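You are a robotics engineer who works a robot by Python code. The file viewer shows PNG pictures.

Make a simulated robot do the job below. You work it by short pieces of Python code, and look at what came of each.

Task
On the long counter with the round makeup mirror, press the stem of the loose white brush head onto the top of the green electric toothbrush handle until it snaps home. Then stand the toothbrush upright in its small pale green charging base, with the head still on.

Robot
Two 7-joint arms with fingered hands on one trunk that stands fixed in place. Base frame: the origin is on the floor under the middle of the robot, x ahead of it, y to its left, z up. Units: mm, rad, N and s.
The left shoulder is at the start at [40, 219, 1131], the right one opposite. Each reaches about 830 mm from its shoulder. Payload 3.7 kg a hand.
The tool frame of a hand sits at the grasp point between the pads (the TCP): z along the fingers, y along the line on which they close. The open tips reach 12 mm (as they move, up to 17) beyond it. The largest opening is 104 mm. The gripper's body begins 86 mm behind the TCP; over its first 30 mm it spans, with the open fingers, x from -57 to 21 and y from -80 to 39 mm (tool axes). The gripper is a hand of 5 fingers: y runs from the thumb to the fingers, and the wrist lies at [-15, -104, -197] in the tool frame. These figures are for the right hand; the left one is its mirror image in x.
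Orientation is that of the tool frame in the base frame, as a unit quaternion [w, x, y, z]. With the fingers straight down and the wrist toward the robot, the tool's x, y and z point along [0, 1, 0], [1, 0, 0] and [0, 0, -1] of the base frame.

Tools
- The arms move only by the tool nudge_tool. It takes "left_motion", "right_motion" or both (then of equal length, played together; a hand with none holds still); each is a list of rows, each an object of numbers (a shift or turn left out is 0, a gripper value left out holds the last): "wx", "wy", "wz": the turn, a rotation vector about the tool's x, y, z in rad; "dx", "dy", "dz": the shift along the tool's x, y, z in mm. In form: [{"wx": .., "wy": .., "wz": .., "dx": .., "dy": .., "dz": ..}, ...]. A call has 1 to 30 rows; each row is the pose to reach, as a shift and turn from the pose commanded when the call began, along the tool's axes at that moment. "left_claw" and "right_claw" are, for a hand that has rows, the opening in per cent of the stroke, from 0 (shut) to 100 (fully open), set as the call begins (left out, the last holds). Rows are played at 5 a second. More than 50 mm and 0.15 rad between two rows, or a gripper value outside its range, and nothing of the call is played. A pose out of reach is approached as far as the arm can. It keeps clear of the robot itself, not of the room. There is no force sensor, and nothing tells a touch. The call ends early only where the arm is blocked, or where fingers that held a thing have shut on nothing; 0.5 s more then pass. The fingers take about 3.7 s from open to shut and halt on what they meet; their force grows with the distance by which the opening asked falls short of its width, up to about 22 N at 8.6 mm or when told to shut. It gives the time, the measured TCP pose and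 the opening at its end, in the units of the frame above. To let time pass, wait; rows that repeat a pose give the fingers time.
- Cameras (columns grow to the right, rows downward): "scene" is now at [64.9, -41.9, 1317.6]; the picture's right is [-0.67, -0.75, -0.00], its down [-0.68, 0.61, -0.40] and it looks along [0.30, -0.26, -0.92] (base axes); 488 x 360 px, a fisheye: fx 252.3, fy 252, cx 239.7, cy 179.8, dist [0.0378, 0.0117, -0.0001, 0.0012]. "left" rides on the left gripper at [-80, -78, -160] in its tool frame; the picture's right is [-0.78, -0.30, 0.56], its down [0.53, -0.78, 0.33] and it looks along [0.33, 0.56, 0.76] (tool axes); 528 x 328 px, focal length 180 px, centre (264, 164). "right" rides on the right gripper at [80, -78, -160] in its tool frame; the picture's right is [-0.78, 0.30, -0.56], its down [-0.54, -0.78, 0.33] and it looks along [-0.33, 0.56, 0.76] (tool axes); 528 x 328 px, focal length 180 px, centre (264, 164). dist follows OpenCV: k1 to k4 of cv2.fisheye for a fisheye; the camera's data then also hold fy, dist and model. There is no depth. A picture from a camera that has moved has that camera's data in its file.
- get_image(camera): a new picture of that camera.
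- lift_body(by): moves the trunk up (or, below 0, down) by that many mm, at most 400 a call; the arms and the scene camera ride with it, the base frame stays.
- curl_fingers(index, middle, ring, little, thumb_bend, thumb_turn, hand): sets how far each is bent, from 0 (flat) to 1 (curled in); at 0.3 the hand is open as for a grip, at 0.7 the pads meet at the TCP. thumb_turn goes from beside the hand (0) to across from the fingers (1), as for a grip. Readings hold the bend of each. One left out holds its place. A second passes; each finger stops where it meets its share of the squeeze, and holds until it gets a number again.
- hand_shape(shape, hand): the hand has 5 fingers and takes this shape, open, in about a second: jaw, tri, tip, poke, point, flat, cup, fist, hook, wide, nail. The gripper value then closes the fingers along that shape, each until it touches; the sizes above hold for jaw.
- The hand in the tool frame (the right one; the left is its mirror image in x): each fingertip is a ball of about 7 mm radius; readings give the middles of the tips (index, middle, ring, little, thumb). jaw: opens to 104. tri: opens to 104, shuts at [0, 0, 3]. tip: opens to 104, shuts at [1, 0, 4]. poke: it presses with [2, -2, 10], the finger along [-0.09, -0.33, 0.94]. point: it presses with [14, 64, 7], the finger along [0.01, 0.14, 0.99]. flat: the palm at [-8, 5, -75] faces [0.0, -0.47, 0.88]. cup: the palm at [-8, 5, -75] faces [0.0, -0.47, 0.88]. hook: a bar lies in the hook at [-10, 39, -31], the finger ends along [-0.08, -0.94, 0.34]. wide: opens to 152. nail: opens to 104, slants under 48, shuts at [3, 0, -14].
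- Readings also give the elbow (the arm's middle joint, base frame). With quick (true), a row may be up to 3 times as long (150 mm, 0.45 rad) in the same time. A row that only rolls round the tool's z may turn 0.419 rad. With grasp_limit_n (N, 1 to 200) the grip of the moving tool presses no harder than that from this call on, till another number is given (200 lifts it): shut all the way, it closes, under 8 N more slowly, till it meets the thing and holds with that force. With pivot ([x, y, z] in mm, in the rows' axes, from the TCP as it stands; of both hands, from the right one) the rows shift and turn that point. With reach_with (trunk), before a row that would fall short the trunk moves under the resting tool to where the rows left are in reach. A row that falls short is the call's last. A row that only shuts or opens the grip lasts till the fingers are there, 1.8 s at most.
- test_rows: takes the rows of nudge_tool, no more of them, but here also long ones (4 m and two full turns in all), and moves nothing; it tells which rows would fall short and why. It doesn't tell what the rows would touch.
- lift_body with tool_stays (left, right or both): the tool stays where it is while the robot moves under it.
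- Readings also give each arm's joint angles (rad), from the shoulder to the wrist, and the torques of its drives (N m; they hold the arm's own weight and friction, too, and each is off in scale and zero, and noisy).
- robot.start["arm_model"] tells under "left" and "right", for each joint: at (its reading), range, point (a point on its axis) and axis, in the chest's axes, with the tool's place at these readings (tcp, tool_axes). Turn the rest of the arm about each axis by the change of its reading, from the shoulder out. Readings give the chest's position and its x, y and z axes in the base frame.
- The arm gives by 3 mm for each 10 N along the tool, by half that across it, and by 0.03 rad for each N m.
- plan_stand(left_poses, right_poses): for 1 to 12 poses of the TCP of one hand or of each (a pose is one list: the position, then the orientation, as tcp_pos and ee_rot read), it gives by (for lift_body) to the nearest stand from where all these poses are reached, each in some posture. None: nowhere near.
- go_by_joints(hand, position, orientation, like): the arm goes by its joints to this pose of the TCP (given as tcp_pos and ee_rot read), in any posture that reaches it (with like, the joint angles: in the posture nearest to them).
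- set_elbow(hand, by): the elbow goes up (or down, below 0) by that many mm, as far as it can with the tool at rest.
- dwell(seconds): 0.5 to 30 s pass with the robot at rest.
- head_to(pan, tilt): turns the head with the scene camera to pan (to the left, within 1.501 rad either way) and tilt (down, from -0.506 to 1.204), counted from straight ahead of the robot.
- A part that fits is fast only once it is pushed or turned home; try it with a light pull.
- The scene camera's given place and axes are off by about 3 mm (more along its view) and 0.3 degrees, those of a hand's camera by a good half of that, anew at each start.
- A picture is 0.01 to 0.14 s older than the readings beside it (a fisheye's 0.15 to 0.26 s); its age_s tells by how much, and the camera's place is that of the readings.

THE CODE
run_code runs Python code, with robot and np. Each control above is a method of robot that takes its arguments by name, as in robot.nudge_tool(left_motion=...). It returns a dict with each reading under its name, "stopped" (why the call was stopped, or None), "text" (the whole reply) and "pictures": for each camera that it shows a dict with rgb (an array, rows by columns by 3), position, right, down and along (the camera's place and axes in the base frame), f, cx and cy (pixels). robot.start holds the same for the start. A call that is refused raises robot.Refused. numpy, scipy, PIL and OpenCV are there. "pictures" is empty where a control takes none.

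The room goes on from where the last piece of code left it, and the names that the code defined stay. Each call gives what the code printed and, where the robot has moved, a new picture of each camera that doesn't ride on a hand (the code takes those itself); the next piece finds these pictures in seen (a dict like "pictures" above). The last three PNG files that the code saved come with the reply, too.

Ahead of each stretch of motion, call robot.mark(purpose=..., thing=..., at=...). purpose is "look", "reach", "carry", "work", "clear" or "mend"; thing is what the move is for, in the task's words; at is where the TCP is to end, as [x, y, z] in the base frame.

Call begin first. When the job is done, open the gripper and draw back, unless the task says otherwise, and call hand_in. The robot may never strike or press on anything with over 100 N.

Request:
begin()

```text
The code runs in /workdir/runs/start0.
time_s: 0.0
left_tcp_pos: [423.0, -47.1, 1202.3]
left_ee_rot: [0.0, 0.707, 0.707, 0.0]
left_finger_gap: 103.5
left_shape: jaw
left_bend: [0.3, 0.3, 0.3, 0.3, 0.3, 0.97]
left_fingertips: [[-5.9, 58.2, 3.4], [10.9, 58.7, 4.2], [28.0, 60.0, -0.1], [43.3, 56.9, -19.5], [-0.1, -59.4, 1.7]]
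left_joint angles: [2.251, 0.173, -1.461, 1.569, 1.606, -1.688, 1.401]
left_joint torques: [15.72, 2.26, 3.04, -4.84, -1.13, 0.25, 0.0]
left_elbow: [284.1, 256.0, 1329.4]
right_tcp_pos: [303.5, -403.6, 1179.3]
right_ee_rot: [-0.001, 0.707, 0.707, 0.0]
right_finger_gap: 103.5
right_shape: jaw
right_bend: [0.3, 0.3, 0.3, 0.3, 0.3, 0.97]
right_fingertips: [[5.9, 58.4, 3.2], [-11.2, 59.3, 4.3], [-28.1, 59.3, 0.2], [-43.3, 56.7, -18.6], [0.5, -58.2, 1.7]]
right_joint angles: [0.829, 1.751, 0.047, 2.039, 1.836, -1.696, 0.471]
right_joint torques: [2.64, 9.58, 4.77, -2.65, -0.22, 0.57, 0.01]
right_elbow: [10.9, -530.2, 1183.5]
trunk travel left (down, up): [-368.0, 104.0]
chest position: [1.0, -2.3, 1130.5]
chest axes: [[1.0, 0.0, -0.0007], [0.0, 1.0, 0.0021], [0.0007, -0.0021, 1.0]]
head pan, tilt: [-0.728, 1.159]
at 0 s; pictures: scene
```

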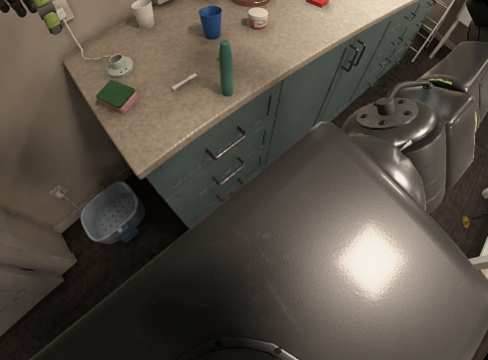

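```python
from PIL import Image
import cv2, json
print(robot.start.keys())
print(robot.start['arm_model'])
def save(p,name,s=3):
    im=Image.fromarray(p['rgb']); im=im.resize((im.width*s,im.height*s),Image.LANCZOS); im.save(name)
P0={}
for c in ['scene','left','right']:
    r=robot.get_image(camera=c)
    p=r['pictures'][c]; P0[c]=p
    print({k:v for k,v in p.items() if k!='rgb'})
    save(p,c+'.png')
print(r['text'])
```

```text
dict_keys(['stopped', 'text', 'time_s', 'left_tcp_pos', 'left_ee_rot', 'left_finger_gap', 'left_shape', 'left_bend', 'left_fingertips', 'left_joint angles', 'left_joint torques', 'left_elbow', 'right_tcp_pos', 'right_ee_rot', 'right_finger_gap', 'right_shape', 'right_bend', 'right_fingertips', 'right_joint angles', 'right_joint torques', 'right_elbow', 'trunk travel left (down, up)', 'chest position', 'chest axes', 'head pan, tilt', 'pictures', 'arm_model'])
{'left': {'at': [2.25113, 0.17349, -1.46032, 1.56957, 1.605, -1.68704, 1.40115], 'range': [[-1.15192, 2.96706], [-0.40143, 2.56563], [-2.56563, 2.56563], [0.03491, 2.51327], [-2.86234, 2.86234], [-2.00713, 2.00713], [-3.00197, 3.00197]], 'point': [[39.3, 153.0, 0.3], [39.3, 221.5, 0.2], [112.1, 238.1, 59.1], [283.3, 257.1, 200.7], [304.7, 168.9, 231.5], [317.6, -25.9, 270.6], [350.7, -26.0, 226.7]], 'axis': [[0.0, -1.0, 0.0021], [-0.6296, 0.0016, 0.7769], [-0.7653, -0.1738, -0.6198], [0.6405, -0.1102, -0.76], [-0.0648, 0.9784, -0.1965], [-0.7867, -0.1712, -0.5931], [-0.6023, 0.0018, 0.7983]], 'slides': [False, False, False, False, False, False, False], 'tcp': [422.1, -41.4, 73.4], 'tool_axes': [[-0.0008, 1.0, -0.0029], [1.0, 0.0008, 0.0006], [0.0006, -0.0029, -1.0]]}, 'right': {'at': [0.8299, 1.75126, 0.04747, 2.03785, 1.83574, -1.69629, 0.47054], 'range': [[-1.15192, 2.96706], [-0.40143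, 2.56563], [-2.56563, 2.56563], [0.03491, 2.51327], [-2.86234, 2.86234], [-2.00713, 2.00713], [-3.00197, 3.00197]], 'point': [[39.3, -148.2, 0.9], [39.3, -216.8, 1.1], [26.6, -310.4, 12.8], [10.0, -528.5, 55.5], [72.5, -503.7, 123.8], [198.0, -413.7, 249.4], [231.1, -413.8, 205.5]], 'axis': [[0.0, -1.0, 0.0021], [-0.6745, -0.0015, -0.7383], [-0.1325, -0.9835, 0.1232], [-0.7574, 0.1807, 0.6274], [0.6305, 0.4518, 0.6311], [0.3619, -0.8904, 0.2759], [0.6023, -0.0025, -0.7982]], 'slides': [False, False, False, False, False, False, False], 'tcp': [302.6, -399.3, 52.2], 'tool_axes': [[-0.0001, 1.0, -0.0032], [1.0, 0.0001, 0.0006], [0.0006, -0.0032, -1.0]]}}
{'position': array([  64.9,  -41.9, 1317.6]), 'right': array([-0.6651, -0.7467, -0.0011]), 'down': array([-0.6847,  0.6104, -0.3982]), 'along': array([ 0.2981, -0.2641, -0.9173]), 'f': 252.3, 'cx': 239.7, 'cy': 179.8, 'fy': 252.0, 'dist': array([ 0.0378,  0.0117, -0.0001,  0.0012]), 'model': 'fisheye', 'age_s': 0.251}
{'position': array([ 346.5, -126.9, 1361.5]), 'right': array([-0.2949, -0.775 , -0.5589]), 'down': array([-0.7777,  0.5345, -0.3309]), 'along': array([ 0.5552,  0.337 , -0.7604]), 'f': 179.6, 'cx': 264.0, 'cy': 164.0, 'age_s': 0.112}
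{'position': array([ 227.2, -325. , 1340.2]), 'right': array([ 0.296 , -0.7756,  0.5575]), 'down': array([-0.7771, -0.535 , -0.3316]), 'along': array([ 0.5555, -0.335 , -0.761 ]), 'f': 179.6, 'cx': 264.0, 'cy': 164.0, 'age_s': 0.115}
taken
at 0 s; pictures: scene.png, left.png, right.png
```

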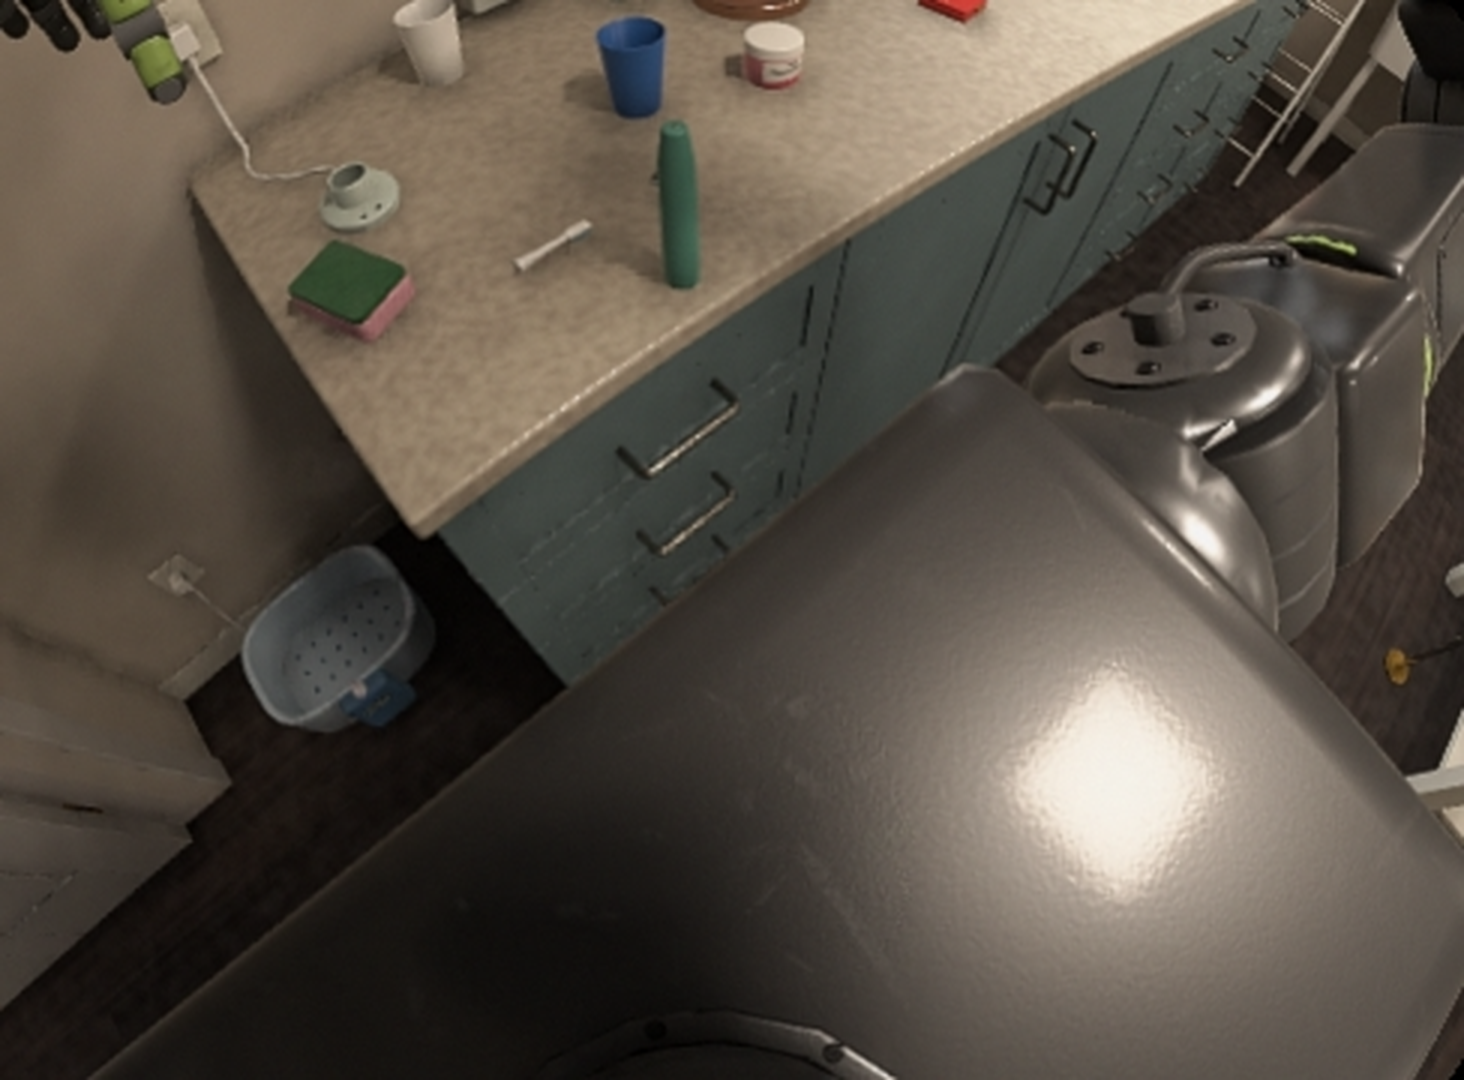

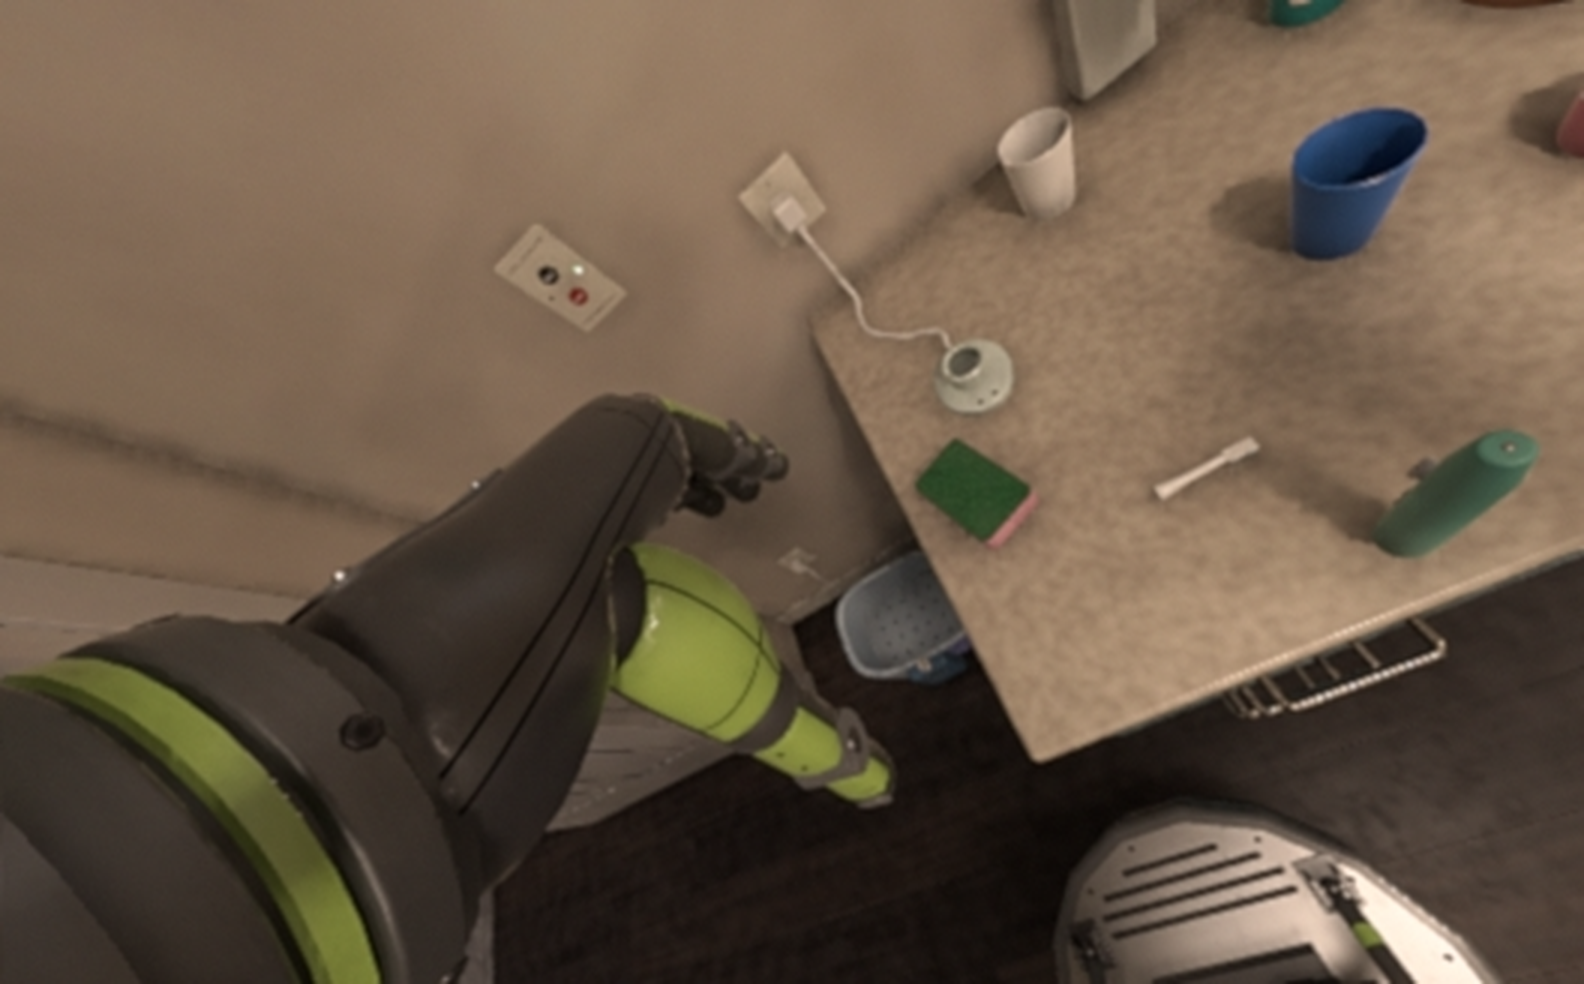

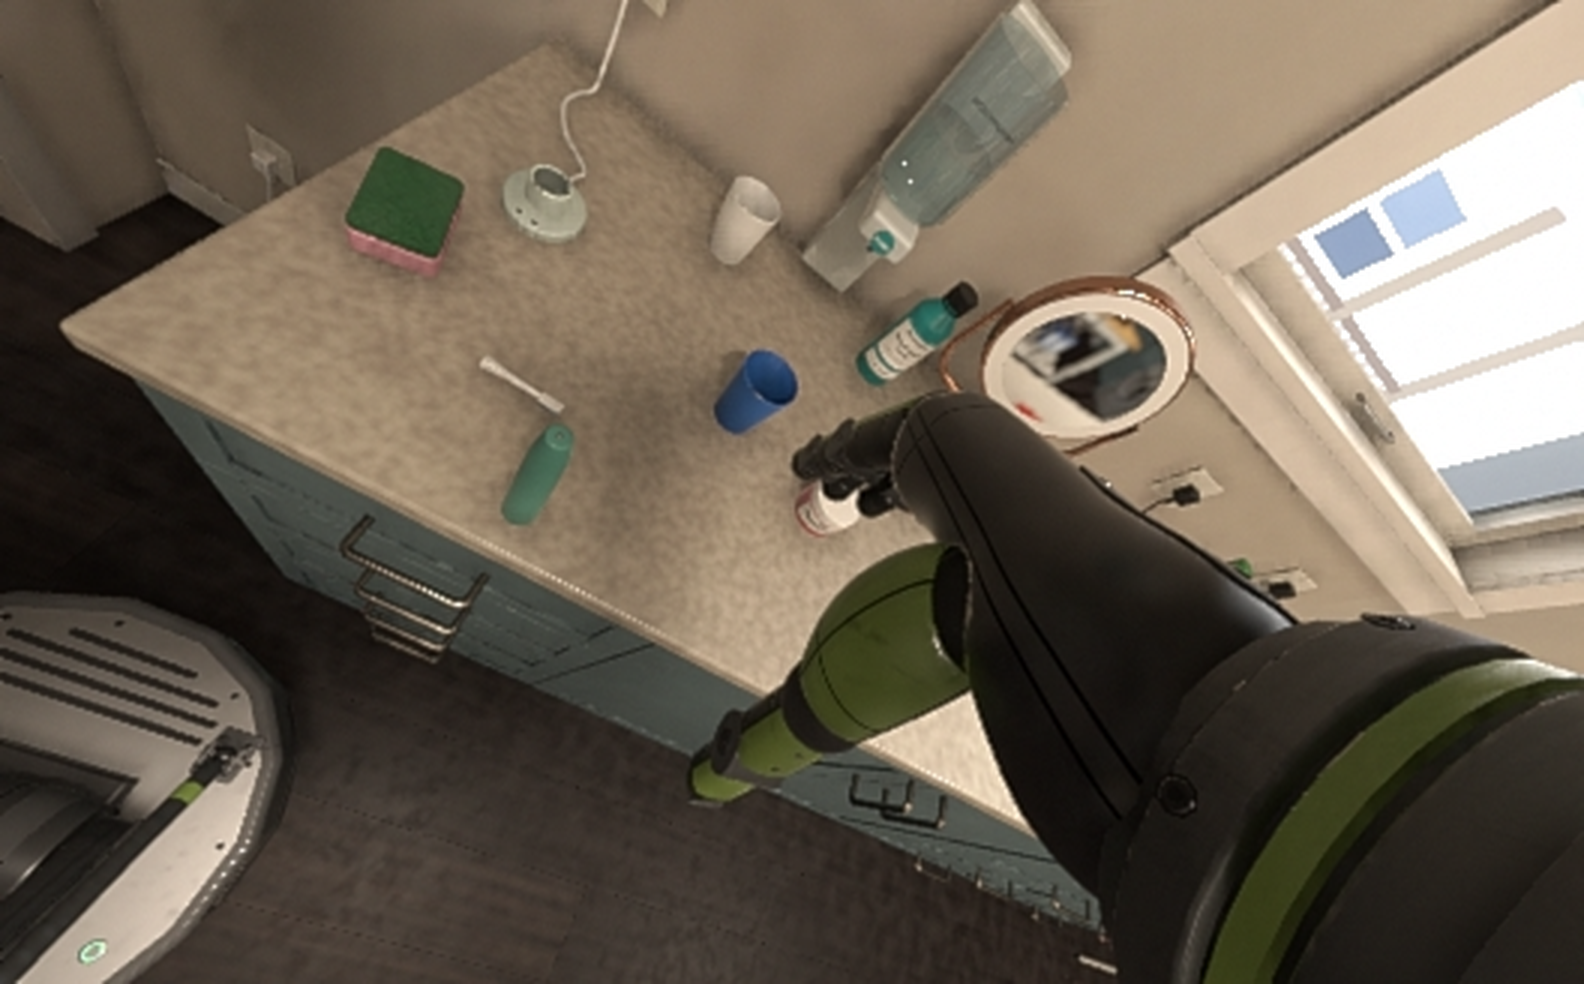

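```python
from scipy.spatial.transform import Rotation as R
from PIL import ImageDraw
def ray(p,u,v):
    if p.get('model')=='fisheye':
        K=np.array([[p['f'],0,p['cx']],[0,p['fy'],p['cy']],[0,0,1.]])
        x,y=cv2.fisheye.undistortPoints(np.array([[[u,v]]],float),K,np.array(p['dist']))[0,0]
    else:
        x=(u-p['cx'])/p['f']; y=(v-p['cy'])/p['f']
    d=x*np.array(p['right'])+y*np.array(p['down'])+np.array(p['along'])
    return np.array(p['position'],float), d/np.linalg.norm(d)
def proj(p,X):
    X=np.atleast_2d(np.array(X,float))-p['position']
    c=np.stack([X@p['right'],X@p['down'],X@p['along']],1)
    if p.get('model')=='fisheye':
        K=np.array([[p['f'],0,p['cx']],[0,p['fy'],p['cy']],[0,0,1.]])
        uv=cv2.fisheye.distortPoints((c[:,:2]/c[:,2:])[None],K,np.array(p['dist']))[0]
    else:
        uv=c[:,:2]/c[:,2:]*p['f']+[p['cx'],p['cy']]
    return uv if len(uv)>1 else uv[0]
def tri(obs):
    A=np.zeros((3,3));b=np.zeros(3);rs=[]
    for p,u,v in obs:
        o,d=ray(p,u,v);M=np.eye(3)-np.outer(d,d);A+=M;b+=M@o;rs.append((o,M))
    X=np.linalg.solve(A,b)
    return X.round(1),[round(float(np.linalg.norm(M@(X-o))),1) for o,M in rs]
def onz(p,u,v,z):
    o,d=ray(p,u,v);return o+d*(z-o[2])/d[2]
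def crop(p,box,s=10,pts=None,grid=True):
    x0,y0,x1,y1=box
    im=Image.fromarray(p['rgb']).crop(box).resize(((x1-x0)*s,(y1-y0)*s),Image.BICUBIC)
    d=ImageDraw.Draw(im)
    if grid:
        for x in range(x0,x1):
            if x%10==0: d.line([((x-x0+.5)*s,0),((x-x0+.5)*s,8)],fill='yellow'); d.text(((x-x0+.5)*s+2,8),str(x),fill='yellow')
        for y in range(y0,y1):
            if y%10==0: d.line([(0,(y-y0+.5)*s),(8,(y-y0+.5)*s)],fill='yellow'); d.text((10,(y-y0+.5)*s-4),str(y),fill='yellow')
    if pts is not None:
        for u,v in np.atleast_2d(pts):
            X=(u-x0+.5)*s;Y=(v-y0+.5)*s; d.ellipse([X-1.5,Y-1.5,X+1.5,Y+1.5],fill='red')
    return im
def avg(c,n=8):
    ps=[robot.get_image(camera=c)['pictures'][c] for i in range(n)]
    p=dict(ps[-1]); p['rgb']=np.mean([q['rgb'].astype(float) for q in ps],0).round().astype(np.uint8); return p
for c in P0: P0[c]=avg(c,6)
crop(P0['scene'],(95,25,245,115),10).save('a.png')
crop(P0['left'],(300,100,528,200),7).save('b.png')
crop(P0['right'],(140,40,220,190),9).save('c.png')
print(robot.get_image(camera='left')['text'])
```

```text
taken
at 0 s; pictures: a.png, b.png, c.png
```

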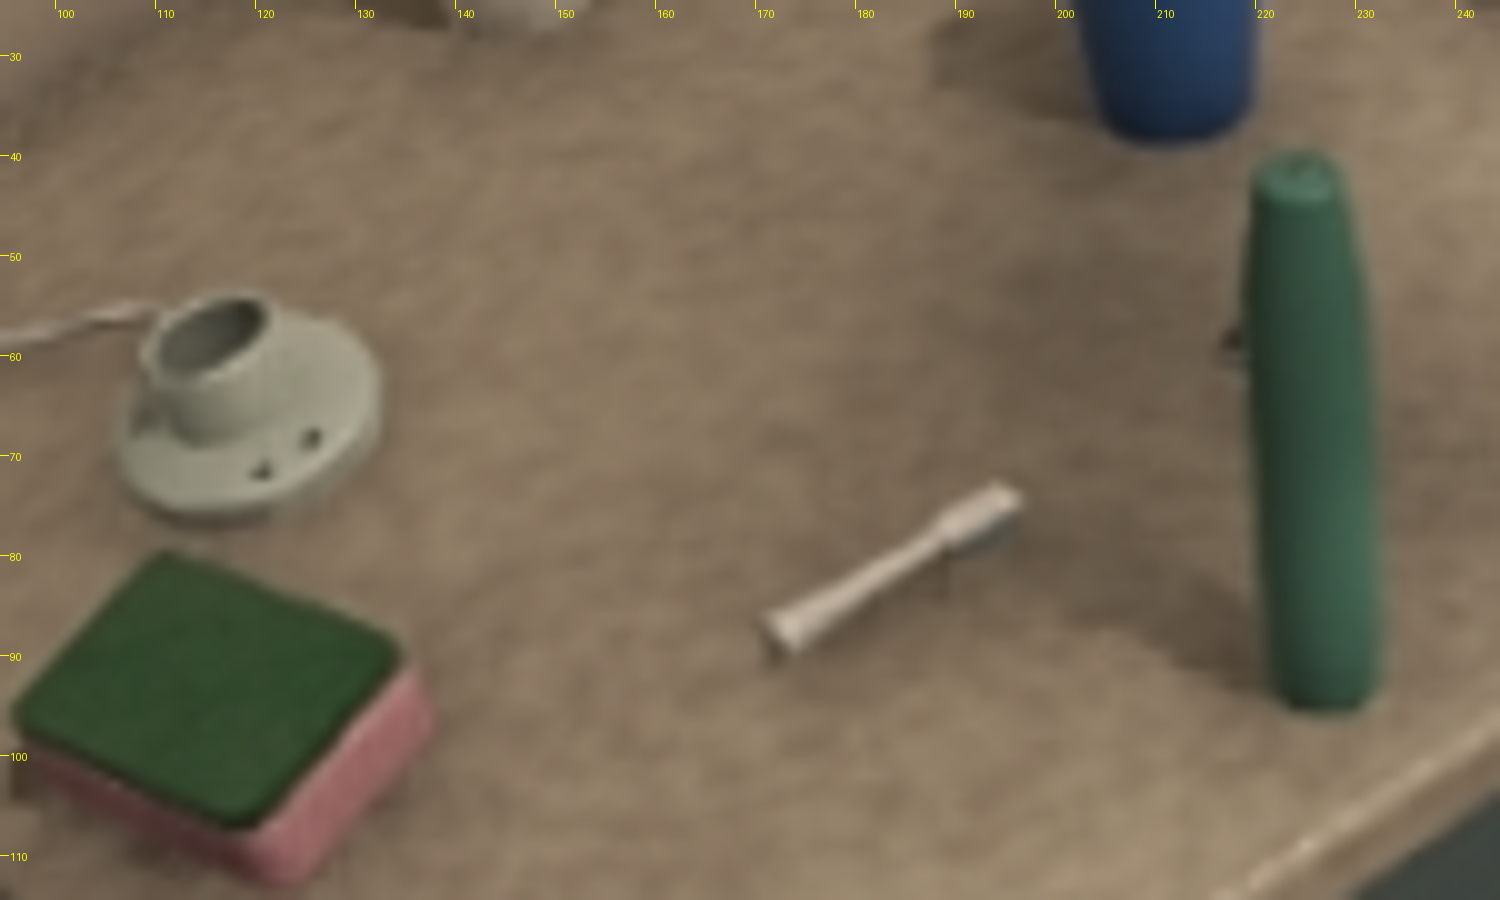

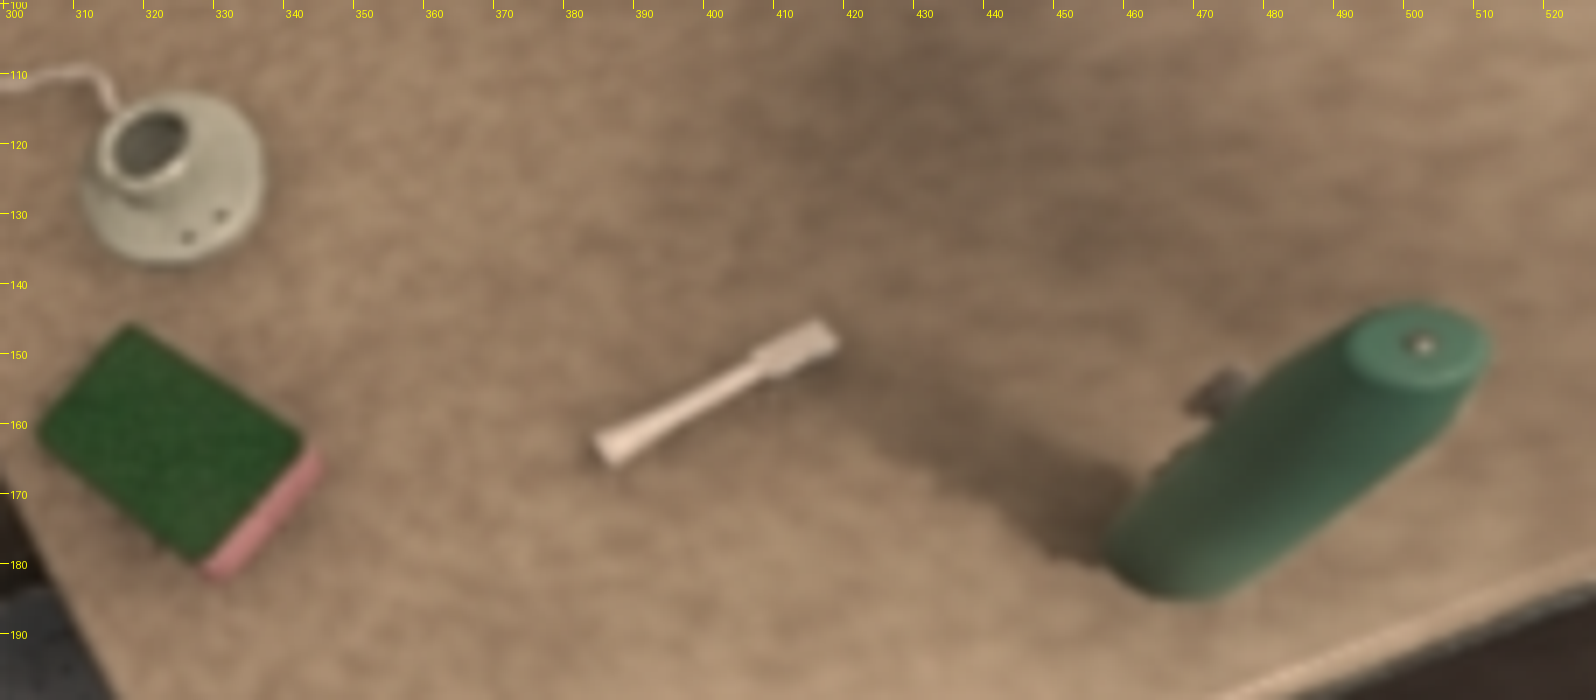

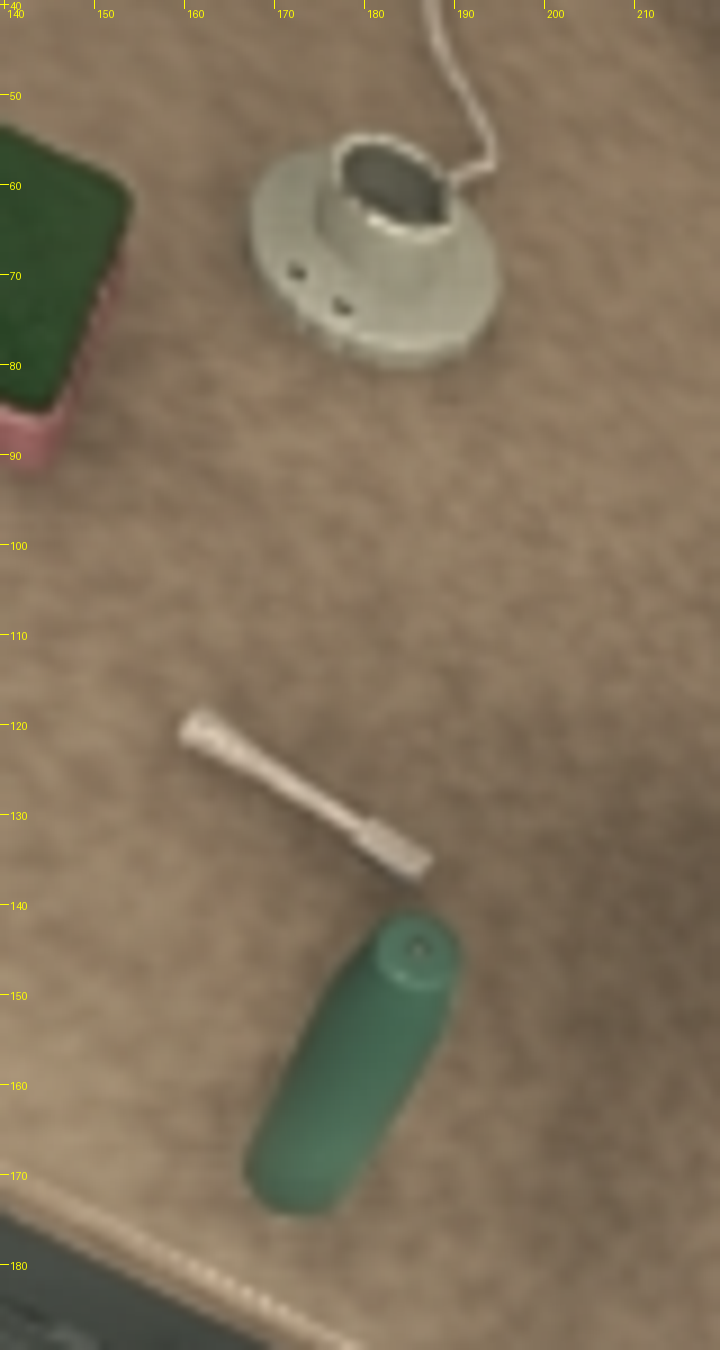

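```python
S,L,Rr=P0['scene'],P0['left'],P0['right']
def cs(X,Y): return (95+X/10-.5,25+Y/10-.5)
def cl(X,Y): return (300+X/7-.5,100+Y/7-.5)
def cr(X,Y): return (140+X/9-.5,40+Y/9-.5)
pts={'htop':(cs(1297,178),cl(1419,345),cr(416,951)),
'pin':(cs(1299,172),cl(1423,345),cr(419,948)),
'stem':(cs(778,637),cl(604,452),cr(190,724)),
'tip':(cs(1011,492),cl(830,331),cr(425,868)),
'headstart':(cs(944,532),cl(759,364),cr(364,830)),
'basehole':(cs(211,336),cl(151,145),cr(394,185)),
'dot1':(cs(262,471),cl(188,237),cr(297,272)),
'dot2':(cs(311,438),cl(221,215),cr(343,307)),
'corner':((422/3-.5,528/3-.5),(1036/3-.5,760/3-.5),(63/3-.5,323/3-.5))}
for off in (0,.5):
  print(off)
  for k,(a,b,c) in pts.items():
    print(k,tri([(S,*a),(L,b[0]+off,b[1]+off),(Rr,c[0]+off,c[1]+off)]),tri([(L,b[0]+off,b[1]+off),(Rr,c[0]+off,c[1]+off)]))
```

```text
0
htop (array([ 401.6, -303.2, 1011.1]), [2.5, 1.1, 2.4]) (array([ 402.1, -304.5, 1006.2]), [0.2, 0.2])
pin (array([ 401.4, -303.2, 1012.6]), [2.3, 1.6, 2.3]) (array([ 401.9, -304.5, 1007.6]), [0.6, 0.6])
stem (array([ 498.8, -209.3,  873.2]), [2.9, 1.7, 3.3]) (array([ 501.7, -209.3,  863.1]), [0.0, 0.0])
tip (array([ 499.9, -282. ,  872.9]), [3.1, 1.9, 3.0]) (array([ 502.2, -283.4,  864.1]), [0.7, 0.7])
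headstart (array([ 501.6, -261.8,  870.7]), [3.3, 1.9, 3.5]) (array([ 504.5, -262.9,  860.3]), [0.3, 0.3])
basehole (array([ 696.2, -149.5,  902.5]), [3.2, 1.7, 3.1]) (array([ 702.4, -148.7,  893.2]), [0.3, 0.3])
dot1 (array([ 663.2, -140.7,  876.7]), [3.2, 1.4, 3.3]) (array([ 669. , -139.7,  866.8]), [0.1, 0.1])
dot2 (array([ 663. , -156.9,  877.1]), [3.5, 1.8, 3.7]) (array([ 669.8, -155.9,  865.6]), [0.0, 0.0])
corner (array([362.8, -21.9, 857.4]), [3.2, 3.2, 1.3]) (array([364.1, -18.4, 852.9]), [1.5, 1.5])
0.5
htop (array([ 401.5, -303.7, 1010.6]), [3.0, 1.7, 2.9]) (array([ 401.9, -305.4, 1004.8]), [0.7, 0.7])
pin (array([ 401.2, -303.8, 1012.1]), [2.9, 2.2, 2.8]) (array([ 401.8, -305.4, 1006.2]), [1.1, 1.1])
stem (array([ 498.4, -209.9,  872.7]), [3.7, 2.3, 3.8]) (array([ 501.4, -210.2,  861.4]), [0.9, 0.9])
tip (array([ 499.6, -282.7,  872.2]), [3.9, 2.8, 3.8]) (array([ 502.1, -284.6,  861.9]), [1.5, 1.5])
headstart (array([ 501.2, -262.5,  870.1]), [4.2, 2.7, 4.1]) (array([ 504.3, -264.1,  858.2]), [1.2, 1.2])
basehole (array([ 695.7, -150.2,  901.9]), [4.1, 2.8, 3.6]) (array([ 702.1, -149.6,  891.8]), [1.5, 1.5])
dot1 (array([ 662.6, -141.4,  876.2]), [4.1, 2.4, 3.7]) (array([ 668.5, -140.6,  865.4]), [1.1, 1.1])
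dot2 (array([ 662.5, -157.6,  876.5]), [4.4, 2.7, 4.1]) (array([ 669.5, -156.8,  864.1]), [1.1, 1.1])
corner (array([362.1, -22.4, 857.5]), [2.5, 3.3, 1.7]) (array([363.2, -19.2, 852.9]), [2.0, 2.0])
at 0 s; pictures: none, as the robot has not moved
```

```python
print('button',tri([(S,*cs(1232,345)),(L,*cl(1215,395))]))
for uv in [(1036/3,760/3),(1584/3,549/3)]: print(onz(L,*uv,855))
robot.mark(purpose="look",thing="toothbrush handle, brush head and charging base",at=[423,-47,1202])
r=robot.head_to(pan=-0.45,tilt=0.68)
print(r['text'])
S1=avg('scene',8); save(S1,'a.png')
print({k:v for k,v in S1.items() if k!='rgb'})
```

```text
button (array([ 416.4, -293. ,  966.9]), [0.4, 0.4])
[361.47147227 -18.60176297 855.        ]
[ 358.85537203 -360.4711606   855.        ]
time_s: 1.3
left_tcp_pos: [423.0, -46.9, 1202.4]
left_ee_rot: [-0.001, 0.707, 0.707, 0.0]
left_finger_gap: 103.5
left_shape: jaw
left_bend: [0.3, 0.3, 0.3, 0.3, 0.3, 0.97]
left_fingertips: [[-5.9, 58.2, 3.4], [10.9, 58.7, 4.2], [28.0, 60.0, -0.1], [43.3, 56.9, -19.5], [-0.1, -59.4, 1.7]]
left_joint angles: [2.251, 0.173, -1.461, 1.569, 1.606, -1.688, 1.4]
left_joint torques: [15.7, 2.02, 3.35, -5.24, -1.13, 0.25, -0.01]
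left_elbow: [284.1, 256.0, 1329.4]
right_tcp_pos: [304.0, -403.6, 1178.8]
right_ee_rot: [-0.002, 0.707, 0.707, 0.0]
right_finger_gap: 103.5
right_shape: jaw
right_bend: [0.3, 0.3, 0.3, 0.3, 0.3, 0.97]
right_fingertips: [[5.9, 58.4, 3.2], [-11.2, 59.3, 4.3], [-28.1, 59.3, 0.2], [-43.3, 56.7, -18.6], [0.5, -58.2, 1.7]]
right_joint angles: [0.831, 1.749, 0.045, 2.037, 1.834, -1.696, 0.471]
right_joint torques: [2.41, 9.65, 4.74, -2.73, -0.19, 0.54, 0.01]
right_elbow: [12.3, -532.8, 1181.6]
trunk travel left (down, up): [-368.0, 104.0]
chest position: [1.0, -2.3, 1130.5]
chest axes: [[1.0, 0.0, -0.0007], [0.0, 1.0, 0.0021], [0.0007, -0.0021, 1.0]]
head pan, tilt: [-0.452, 0.682]
{'position': array([  98. ,  -40.2, 1352.7]), 'right': array([-0.4363, -0.8998, -0.0016]), 'down': array([-0.5679,  0.2768, -0.7752]), 'along': array([ 0.6979, -0.3373, -0.6317]), 'f': 252.3, 'cx': 239.7, 'cy': 179.8, 'fy': 252.0, 'dist': array([ 0.0378,  0.0117, -0.0001,  0.0012]), 'model': 'fisheye', 'age_s': 0.233}
at 1 s; pictures: scene, a.png
```

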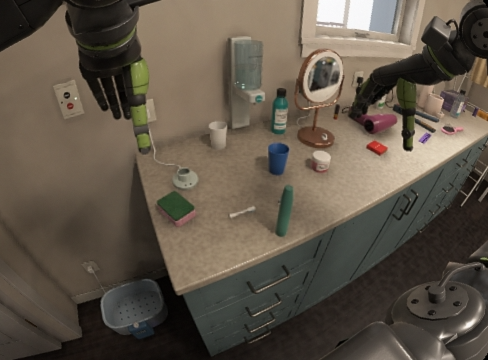

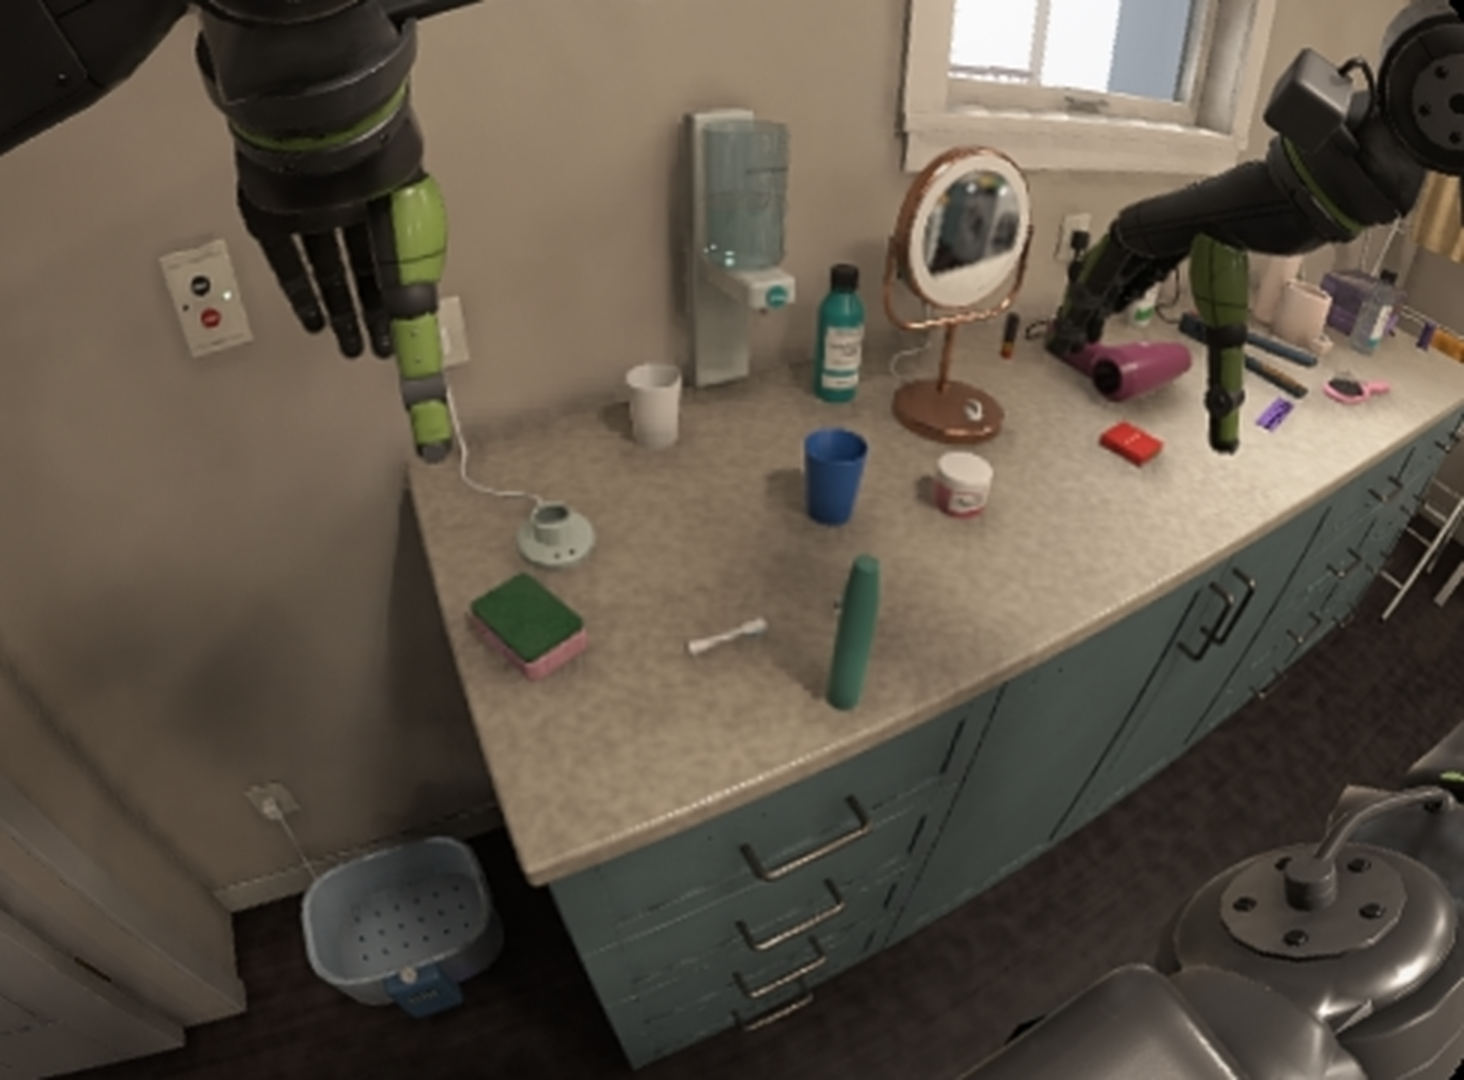

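```python
crop(S1,(160,135,310,245),10).save('a.png')
print('blue cup',onz(S1,830/3,508/3,857),'jar',onz(S1,960/3,502/3,857),'white cup',onz(S1,655/3,435/3,857))
for uv in [(472,603),(525,574),(585,622),(527,658)]: print('sponge',onz(S1,uv[0]/3,uv[1]/3,887))
def Q(M):
    q=R.from_matrix(M).as_quat(); return [q[3],q[0],q[1],q[2]]
def MQ(q): return R.from_quat([q[1],q[2],q[3],q[0]]).as_matrix()
def side(hand,az):
    a=np.radians(az); z=np.array([np.cos(a),np.sin(a),0]); x=np.array([0,0,1. if hand=='right' else -1.]); return np.stack([x,np.cross(z,x),z],1)
AM=robot.start['arm_model']
def fk(hand,q,chest=np.array([1,-2.3,1130.5])):
    m=AM[hand]; T=np.eye(4); pts=[]
    for i in range(7):
        p=np.array(m['point'][i]); a=np.array(m['axis'][i]); a=a/np.linalg.norm(a)
        pts.append(T[:3,:3]@p+T[:3,3])
        Rm=R.from_rotvec(a*(q[i]-m['at'][i])).as_matrix(); E=np.eye(4);E[:3,:3]=Rm;E[:3,3]=p-Rm@p; T=T@E
    C=np.array(robot.start['chest axes']).T
    return chest+C@(T[:3,:3]@m['tcp']+T[:3,3]), C@T[:3,:3]@np.array(m['tool_axes']).T, np.array([chest+C@p for p in pts])
from scipy.optimize import least_squares
def ik(hand,pos,M,q0,chest=np.array([1,-2.3,1130.5])):
    rg=np.array(AM[hand]['range']); q0=np.clip(q0,rg[:,0]+.02,rg[:,1]-.02)
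    def f(q):
        p,Rm,_=fk(hand,q,chest); return np.r_[p-pos,200*R.from_matrix(Rm@M.T).as_rotvec(),0.5*(q-q0)]
    s=least_squares(f,q0,bounds=(rg[:,0],rg[:,1])); return s.x,np.linalg.norm(s.fun[:6])
def ikpath(hand,q,poses,n=12,chest=np.array([1,-2.3,1130.5])):
    p0,M0,_=fk(hand,q,chest)
    for p1,M1 in poses:
        p1=np.array(p1,float); rv=R.from_matrix(M0.T@M1).as_rotvec(); emax=0
        for t in np.linspace(0,1,n+1)[1:]:
            q,e=ik(hand,p0+(p1-p0)*t,M0@R.from_rotvec(rv*t).as_matrix(),q,chest); emax=max(e,emax)
        pts=fk(hand,q,chest)[2]
        print(hand,p1,'q',q.round(2),'err',round(emax,1),'elbow',pts[3].round(),'wrist',pts[5].round())
        p0,M0=p1,M1
    return q
np.set_printoptions(suppress=True,precision=3,linewidth=160)
DOWN=np.array([[0,1,0],[1,0,0],[0,0,-1.]]).T
for az in (35,50,65):
    ikpath('right',np.array(r['right_joint angles']),[([402,-304,930],side('right',az)),([700,-149,990],side('right',az+10)),([700,-149,940],side('right',az+10))])
for az in (-60,-75,-90):
    ikpath('left',np.array(r['left_joint angles']),[([502,-235,866],DOWN),([402,-304,1040],side('left',az))])
```

```text
blue cup [ 641.4632537  -438.42229998  857.        ] jar [ 586.14387337 -581.23777289  857.        ] white cup [ 868.6812676  -323.25180161  857.        ]
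sponge [628.49755455 -46.35906988 887.        ]
sponge [ 646.07358025 -102.22771802  887.        ]
sponge [ 561.19326319 -134.46805788  887.        ]
sponge [541.49474506 -76.01989759 887.        ]
right [ 402. -304.  930.] q [ 2.07  2.13 -2.57  2.44 -0.43 -0.41  3.  ] err 58.8 elbow [ -92. -493. 1039.] wrist [ 172. -375.  988.]
right [ 700. -149.  990.] q [ 0.74  0.53 -0.76  1.51 -0.37 -0.5   2.74] err 91.4 elbow [ 240. -368.  934.] wrist [ 487. -215.  975.]
right [ 700. -149.  940.] q [ 0.63  0.45 -0.67  1.41 -0.57 -0.39  2.82] err 0.0 elbow [ 225. -345.  905.] wrist [ 487. -215.  925.]
right [ 402. -304.  930.] q [ 1.56  1.61 -2.49  2.19  1.73  0.9   0.98] err 0.0 elbow [  40. -536. 1115.] wrist [ 195. -388.  915.]
right [ 700. -149.  990.] q [ 1.61  0.67 -2.18  1.37  2.17  0.61  1.2 ] err 0.0 elbow [ 300. -402. 1129.] wrist [ 511. -268.  975.]
right [ 700. -149.  940.] q [ 1.49  0.61 -2.18  1.26  2.08  0.67  1.29] err 0.0 elbow [ 307. -389. 1098.] wrist [ 511. -268.  925.]
right [ 402. -304.  930.] q [ 2.19  2.1  -2.57  2.13  2.86 -0.26 -0.27] err 37.9 elbow [ -73. -499. 1030.] wrist [ 209. -449.  965.]
right [ 700. -149.  990.] q [ 1.66  0.57 -2.39  1.11  1.55  0.69  1.97] err 57.7 elbow [ 315. -379. 1140.] wrist [ 548. -312.  975.]
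right [ 700. -149.  940.] q [ 1.53  0.52 -2.38  0.99  1.54  0.77  1.98] err 0.0 elbow [ 322. -364. 1105.] wrist [ 548. -312.  925.]
left [ 502. -235.  866.] q [ 1.38 -0.4  -1.57  0.97  0.74 -1.39  1.44] err 9.4 elbow [ 319.   77. 1077.] wrist [ 395. -206. 1062.]
left [ 402. -304. 1040.] q [ 1.03 -0.34 -1.58  1.61 -0.5  -1.5   2.95] err 0.0 elbow [290.  94. 980.] wrist [ 213. -185. 1025.]
left [ 502. -235.  866.] q [ 1.38 -0.4  -1.57  0.97  0.74 -1.39  1.44] err 9.4 elbow [ 319.   77. 1077.] wrist [ 395. -206. 1062.]
left [ 402. -304. 1040.] q [ 0.89 -0.19 -1.41  1.72 -0.48 -1.1   2.76] err 0.0 elbow [281. 139. 939.] wrist [ 250. -140. 1025.]
left [ 502. -235.  866.] q [ 1.38 -0.4  -1.57  0.97  0.74 -1.39  1.44] err 9.4 elbow [ 319.   77. 1077.] wrist [ 395. -206. 1062.]
left [ 402. -304. 1040.] q [ 0.75 -0.13 -1.19  1.72 -0.21 -0.7   2.37] err 0.0 elbow [258. 159. 907.] wrist [ 298. -107. 1025.]
at 1 s; pictures: a.png
```

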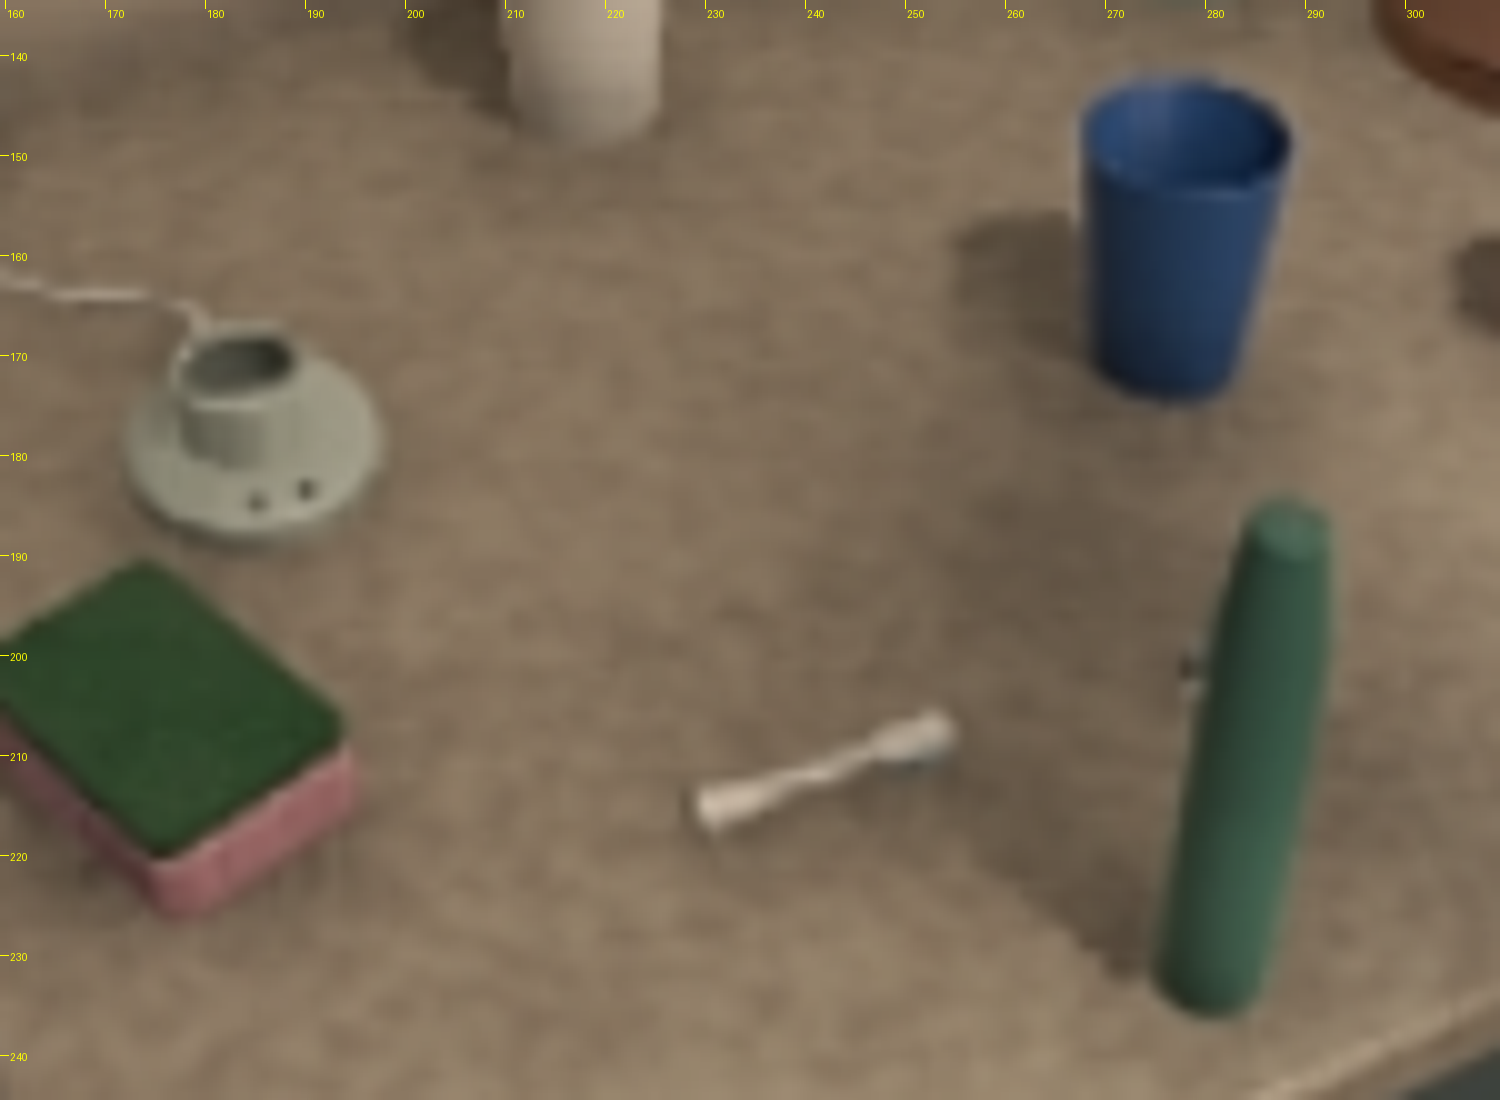

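```python
CMD={'left':(np.array([423.,-47,1202.3]),DOWN.copy()),'right':(np.array([303.8,-403.6,1179.]),DOWN.copy())}
def ease(t): return t*t*(3-2*t)
def mkrows(hand,poses):
    p0,M0=CMD[hand]; rows=[]
    for p,M in poses:
        d=M0.T@(np.array(p,float)-p0); w=R.from_matrix(M0.T@M).as_rotvec()
        rows.append(dict(dx=float(d[0]),dy=float(d[1]),dz=float(d[2]),wx=float(w[0]),wy=float(w[1]),wz=float(w[2])))
    return rows
def line(hand,p1,M1=None,n=10,ctrl=None,start=None,rot=(0,1),mix=.6):
    p0,M0=start or CMD[hand]; p1=np.array(p1,float); M1=M0 if M1 is None else M1
    rv=R.from_matrix(M0.T@M1).as_rotvec(); out=[]
    for t in np.linspace(0,1,n+1)[1:]:
        s=mix*ease(t)+(1-mix)*t
        B=[p0]+[np.array(c,float) for c in (ctrl or [])]+[p1]
        while len(B)>1: B=[a*(1-s)+b*s for a,b in zip(B,B[1:])]
        u=np.clip((t-rot[0])/(rot[1]-rot[0]),0,1); u=mix*ease(u)+(1-mix)*u
        out.append((B[0],M0@R.from_rotvec(rv*u).as_matrix()))
    return out
def steps(hand,ps):
    a=[CMD[hand]]+ps
    return max(np.linalg.norm(x[0]-y[0]) for x,y in zip(a,a[1:])),max(R.from_matrix(x[1].T@y[1]).magnitude() for x,y in zip(a,a[1:]))
def brief(r,hands=('left','right')):
    print('t',r['time_s'],'stopped',r['stopped'],'chest',r['chest position'])
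    for h in hands:
        M=MQ(r[h+'_ee_rot'])
        print(h,r[h+'_tcp_pos'],'dpos',(np.array(r[h+'_tcp_pos'])-CMD[h][0]).round(1),'drot',R.from_matrix(M@CMD[h][1].T).as_rotvec().round(3),'gap',r[h+'_finger_gap'],'\n  bend',r[h+'_bend'],'tips',np.array(r[h+'_fingertips']).tolist(),'\n  q',r[h+'_joint angles'],'tau',r[h+'_joint torques'],'elbow',r[h+'_elbow'])
def go(left=None,right=None,show=True,**kw):
    global last
    a=dict(kw)
    if left: a['left_motion']=mkrows('left',left)
    if right: a['right_motion']=mkrows('right',right)
    r=robot.nudge_tool(**a); last=r
    for h,ps in (('left',left),('right',right)):
        if ps: CMD[h]=(np.array(ps[-1][0],float),ps[-1][1]) if not r['stopped'] else (np.array(r[h+'_tcp_pos'],float),MQ(r[h+'_ee_rot']))
    if r['stopped']: print(r['text'])
    if show: brief(r,[h for h,ps in (('left',left),('right',right)) if ps])
    return r
MR=side('right',50); H=np.array([402,-304,950.])
pr=line('right',H-MR[:,2]*90,MR,n=22); pl=line('left',[502,-235,985],DOWN,n=22)
print(steps('right',pr),steps('left',pl))
print(robot.test_rows(left_motion=mkrows('left',pl),right_motion=mkrows('right',pr))['text'])
print(robot.test_rows(right_motion=mkrows('right',pr+[(H,MR),([395,-395,950],MR),([500,-300,1010],side('right',55)),([700,-149,1010],side('right',65)),([700,-149,960],side('right',65))]))['text'])
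for az in (-85,-100):
  print(robot.test_rows(left_motion=mkrows('left',pl+[([502,-235,868],DOWN),([502,-235,960],DOWN),([420,-300,1070],side('left',az)),([395,-395,1070],side('left',az)),([395,-395,1025],side('left',az))]))['text'])
```

```text
(np.float64(13.832728417018057), 0.09955773086296482) (np.float64(17.57553583491931), 0.0)
left hand would fall short: row 21, 22 (row 21: joint 2 at its end (1 is at the shoulder); short by 8.0 mm and 0.0 rad; no clear posture reaches the last pose from here; it does with the tool turned by [0.0, -0.262, 0.0] rad about the base axes; with reach_with the robot looks for a place from which the rows are in reach)
left fingertips at the last pose, as now bent (base frame): [[560.0, -239.0, 983.0], [561.0, -222.0, 982.0], [562.0, -205.0, 986.0], [559.0, -190.0, 1005.0], [443.0, -233.0, 984.0]]
right fingertips at the last pose, as now bent (base frame): [[390.0, -407.0, 958.0], [392.0, -407.0, 941.0], [389.0, -410.0, 924.0], [375.0, -423.0, 909.0], [300.0, -333.0, 952.0]]
every row is in reach
right fingertips at the last pose, as now bent (base frame): [[754.0, -170.0, 968.0], [755.0, -170.0, 951.0], [753.0, -173.0, 934.0], [743.0, -190.0, 919.0], [647.0, -121.0, 962.0]]
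left hand would fall short: row 21, 22, 23, 24 (row 21: joint 2 at its end (1 is at the shoulder); short by 8.0 mm and 0.0 rad; another posture of the arm reaches the last pose; with reach_with the robot looks for a place from which the rows are in reach)
left fingertips at the last pose, as now bent (base frame): [[453.0, -391.0, 1032.0], [454.0, -392.0, 1015.0], [455.0, -388.0, 998.0], [450.0, -369.0, 983.0], [337.0, -400.0, 1026.0]]
left hand would fall short: row 21, 22, 23, 24 (row 21: joint 2 at its end (1 is at the shoulder); short by 8.0 mm and 0.0 rad; another posture of the arm reaches the last pose; with reach_with the robot looks for a place from which the rows are in reach)
left fingertips at the last pose, as now bent (base frame): [[452.0, -406.0, 1032.0], [453.0, -407.0, 1015.0], [454.0, -403.0, 998.0], [455.0, -384.0, 983.0], [337.0, -385.0, 1026.0]]
at 1 s; pictures: scene
```

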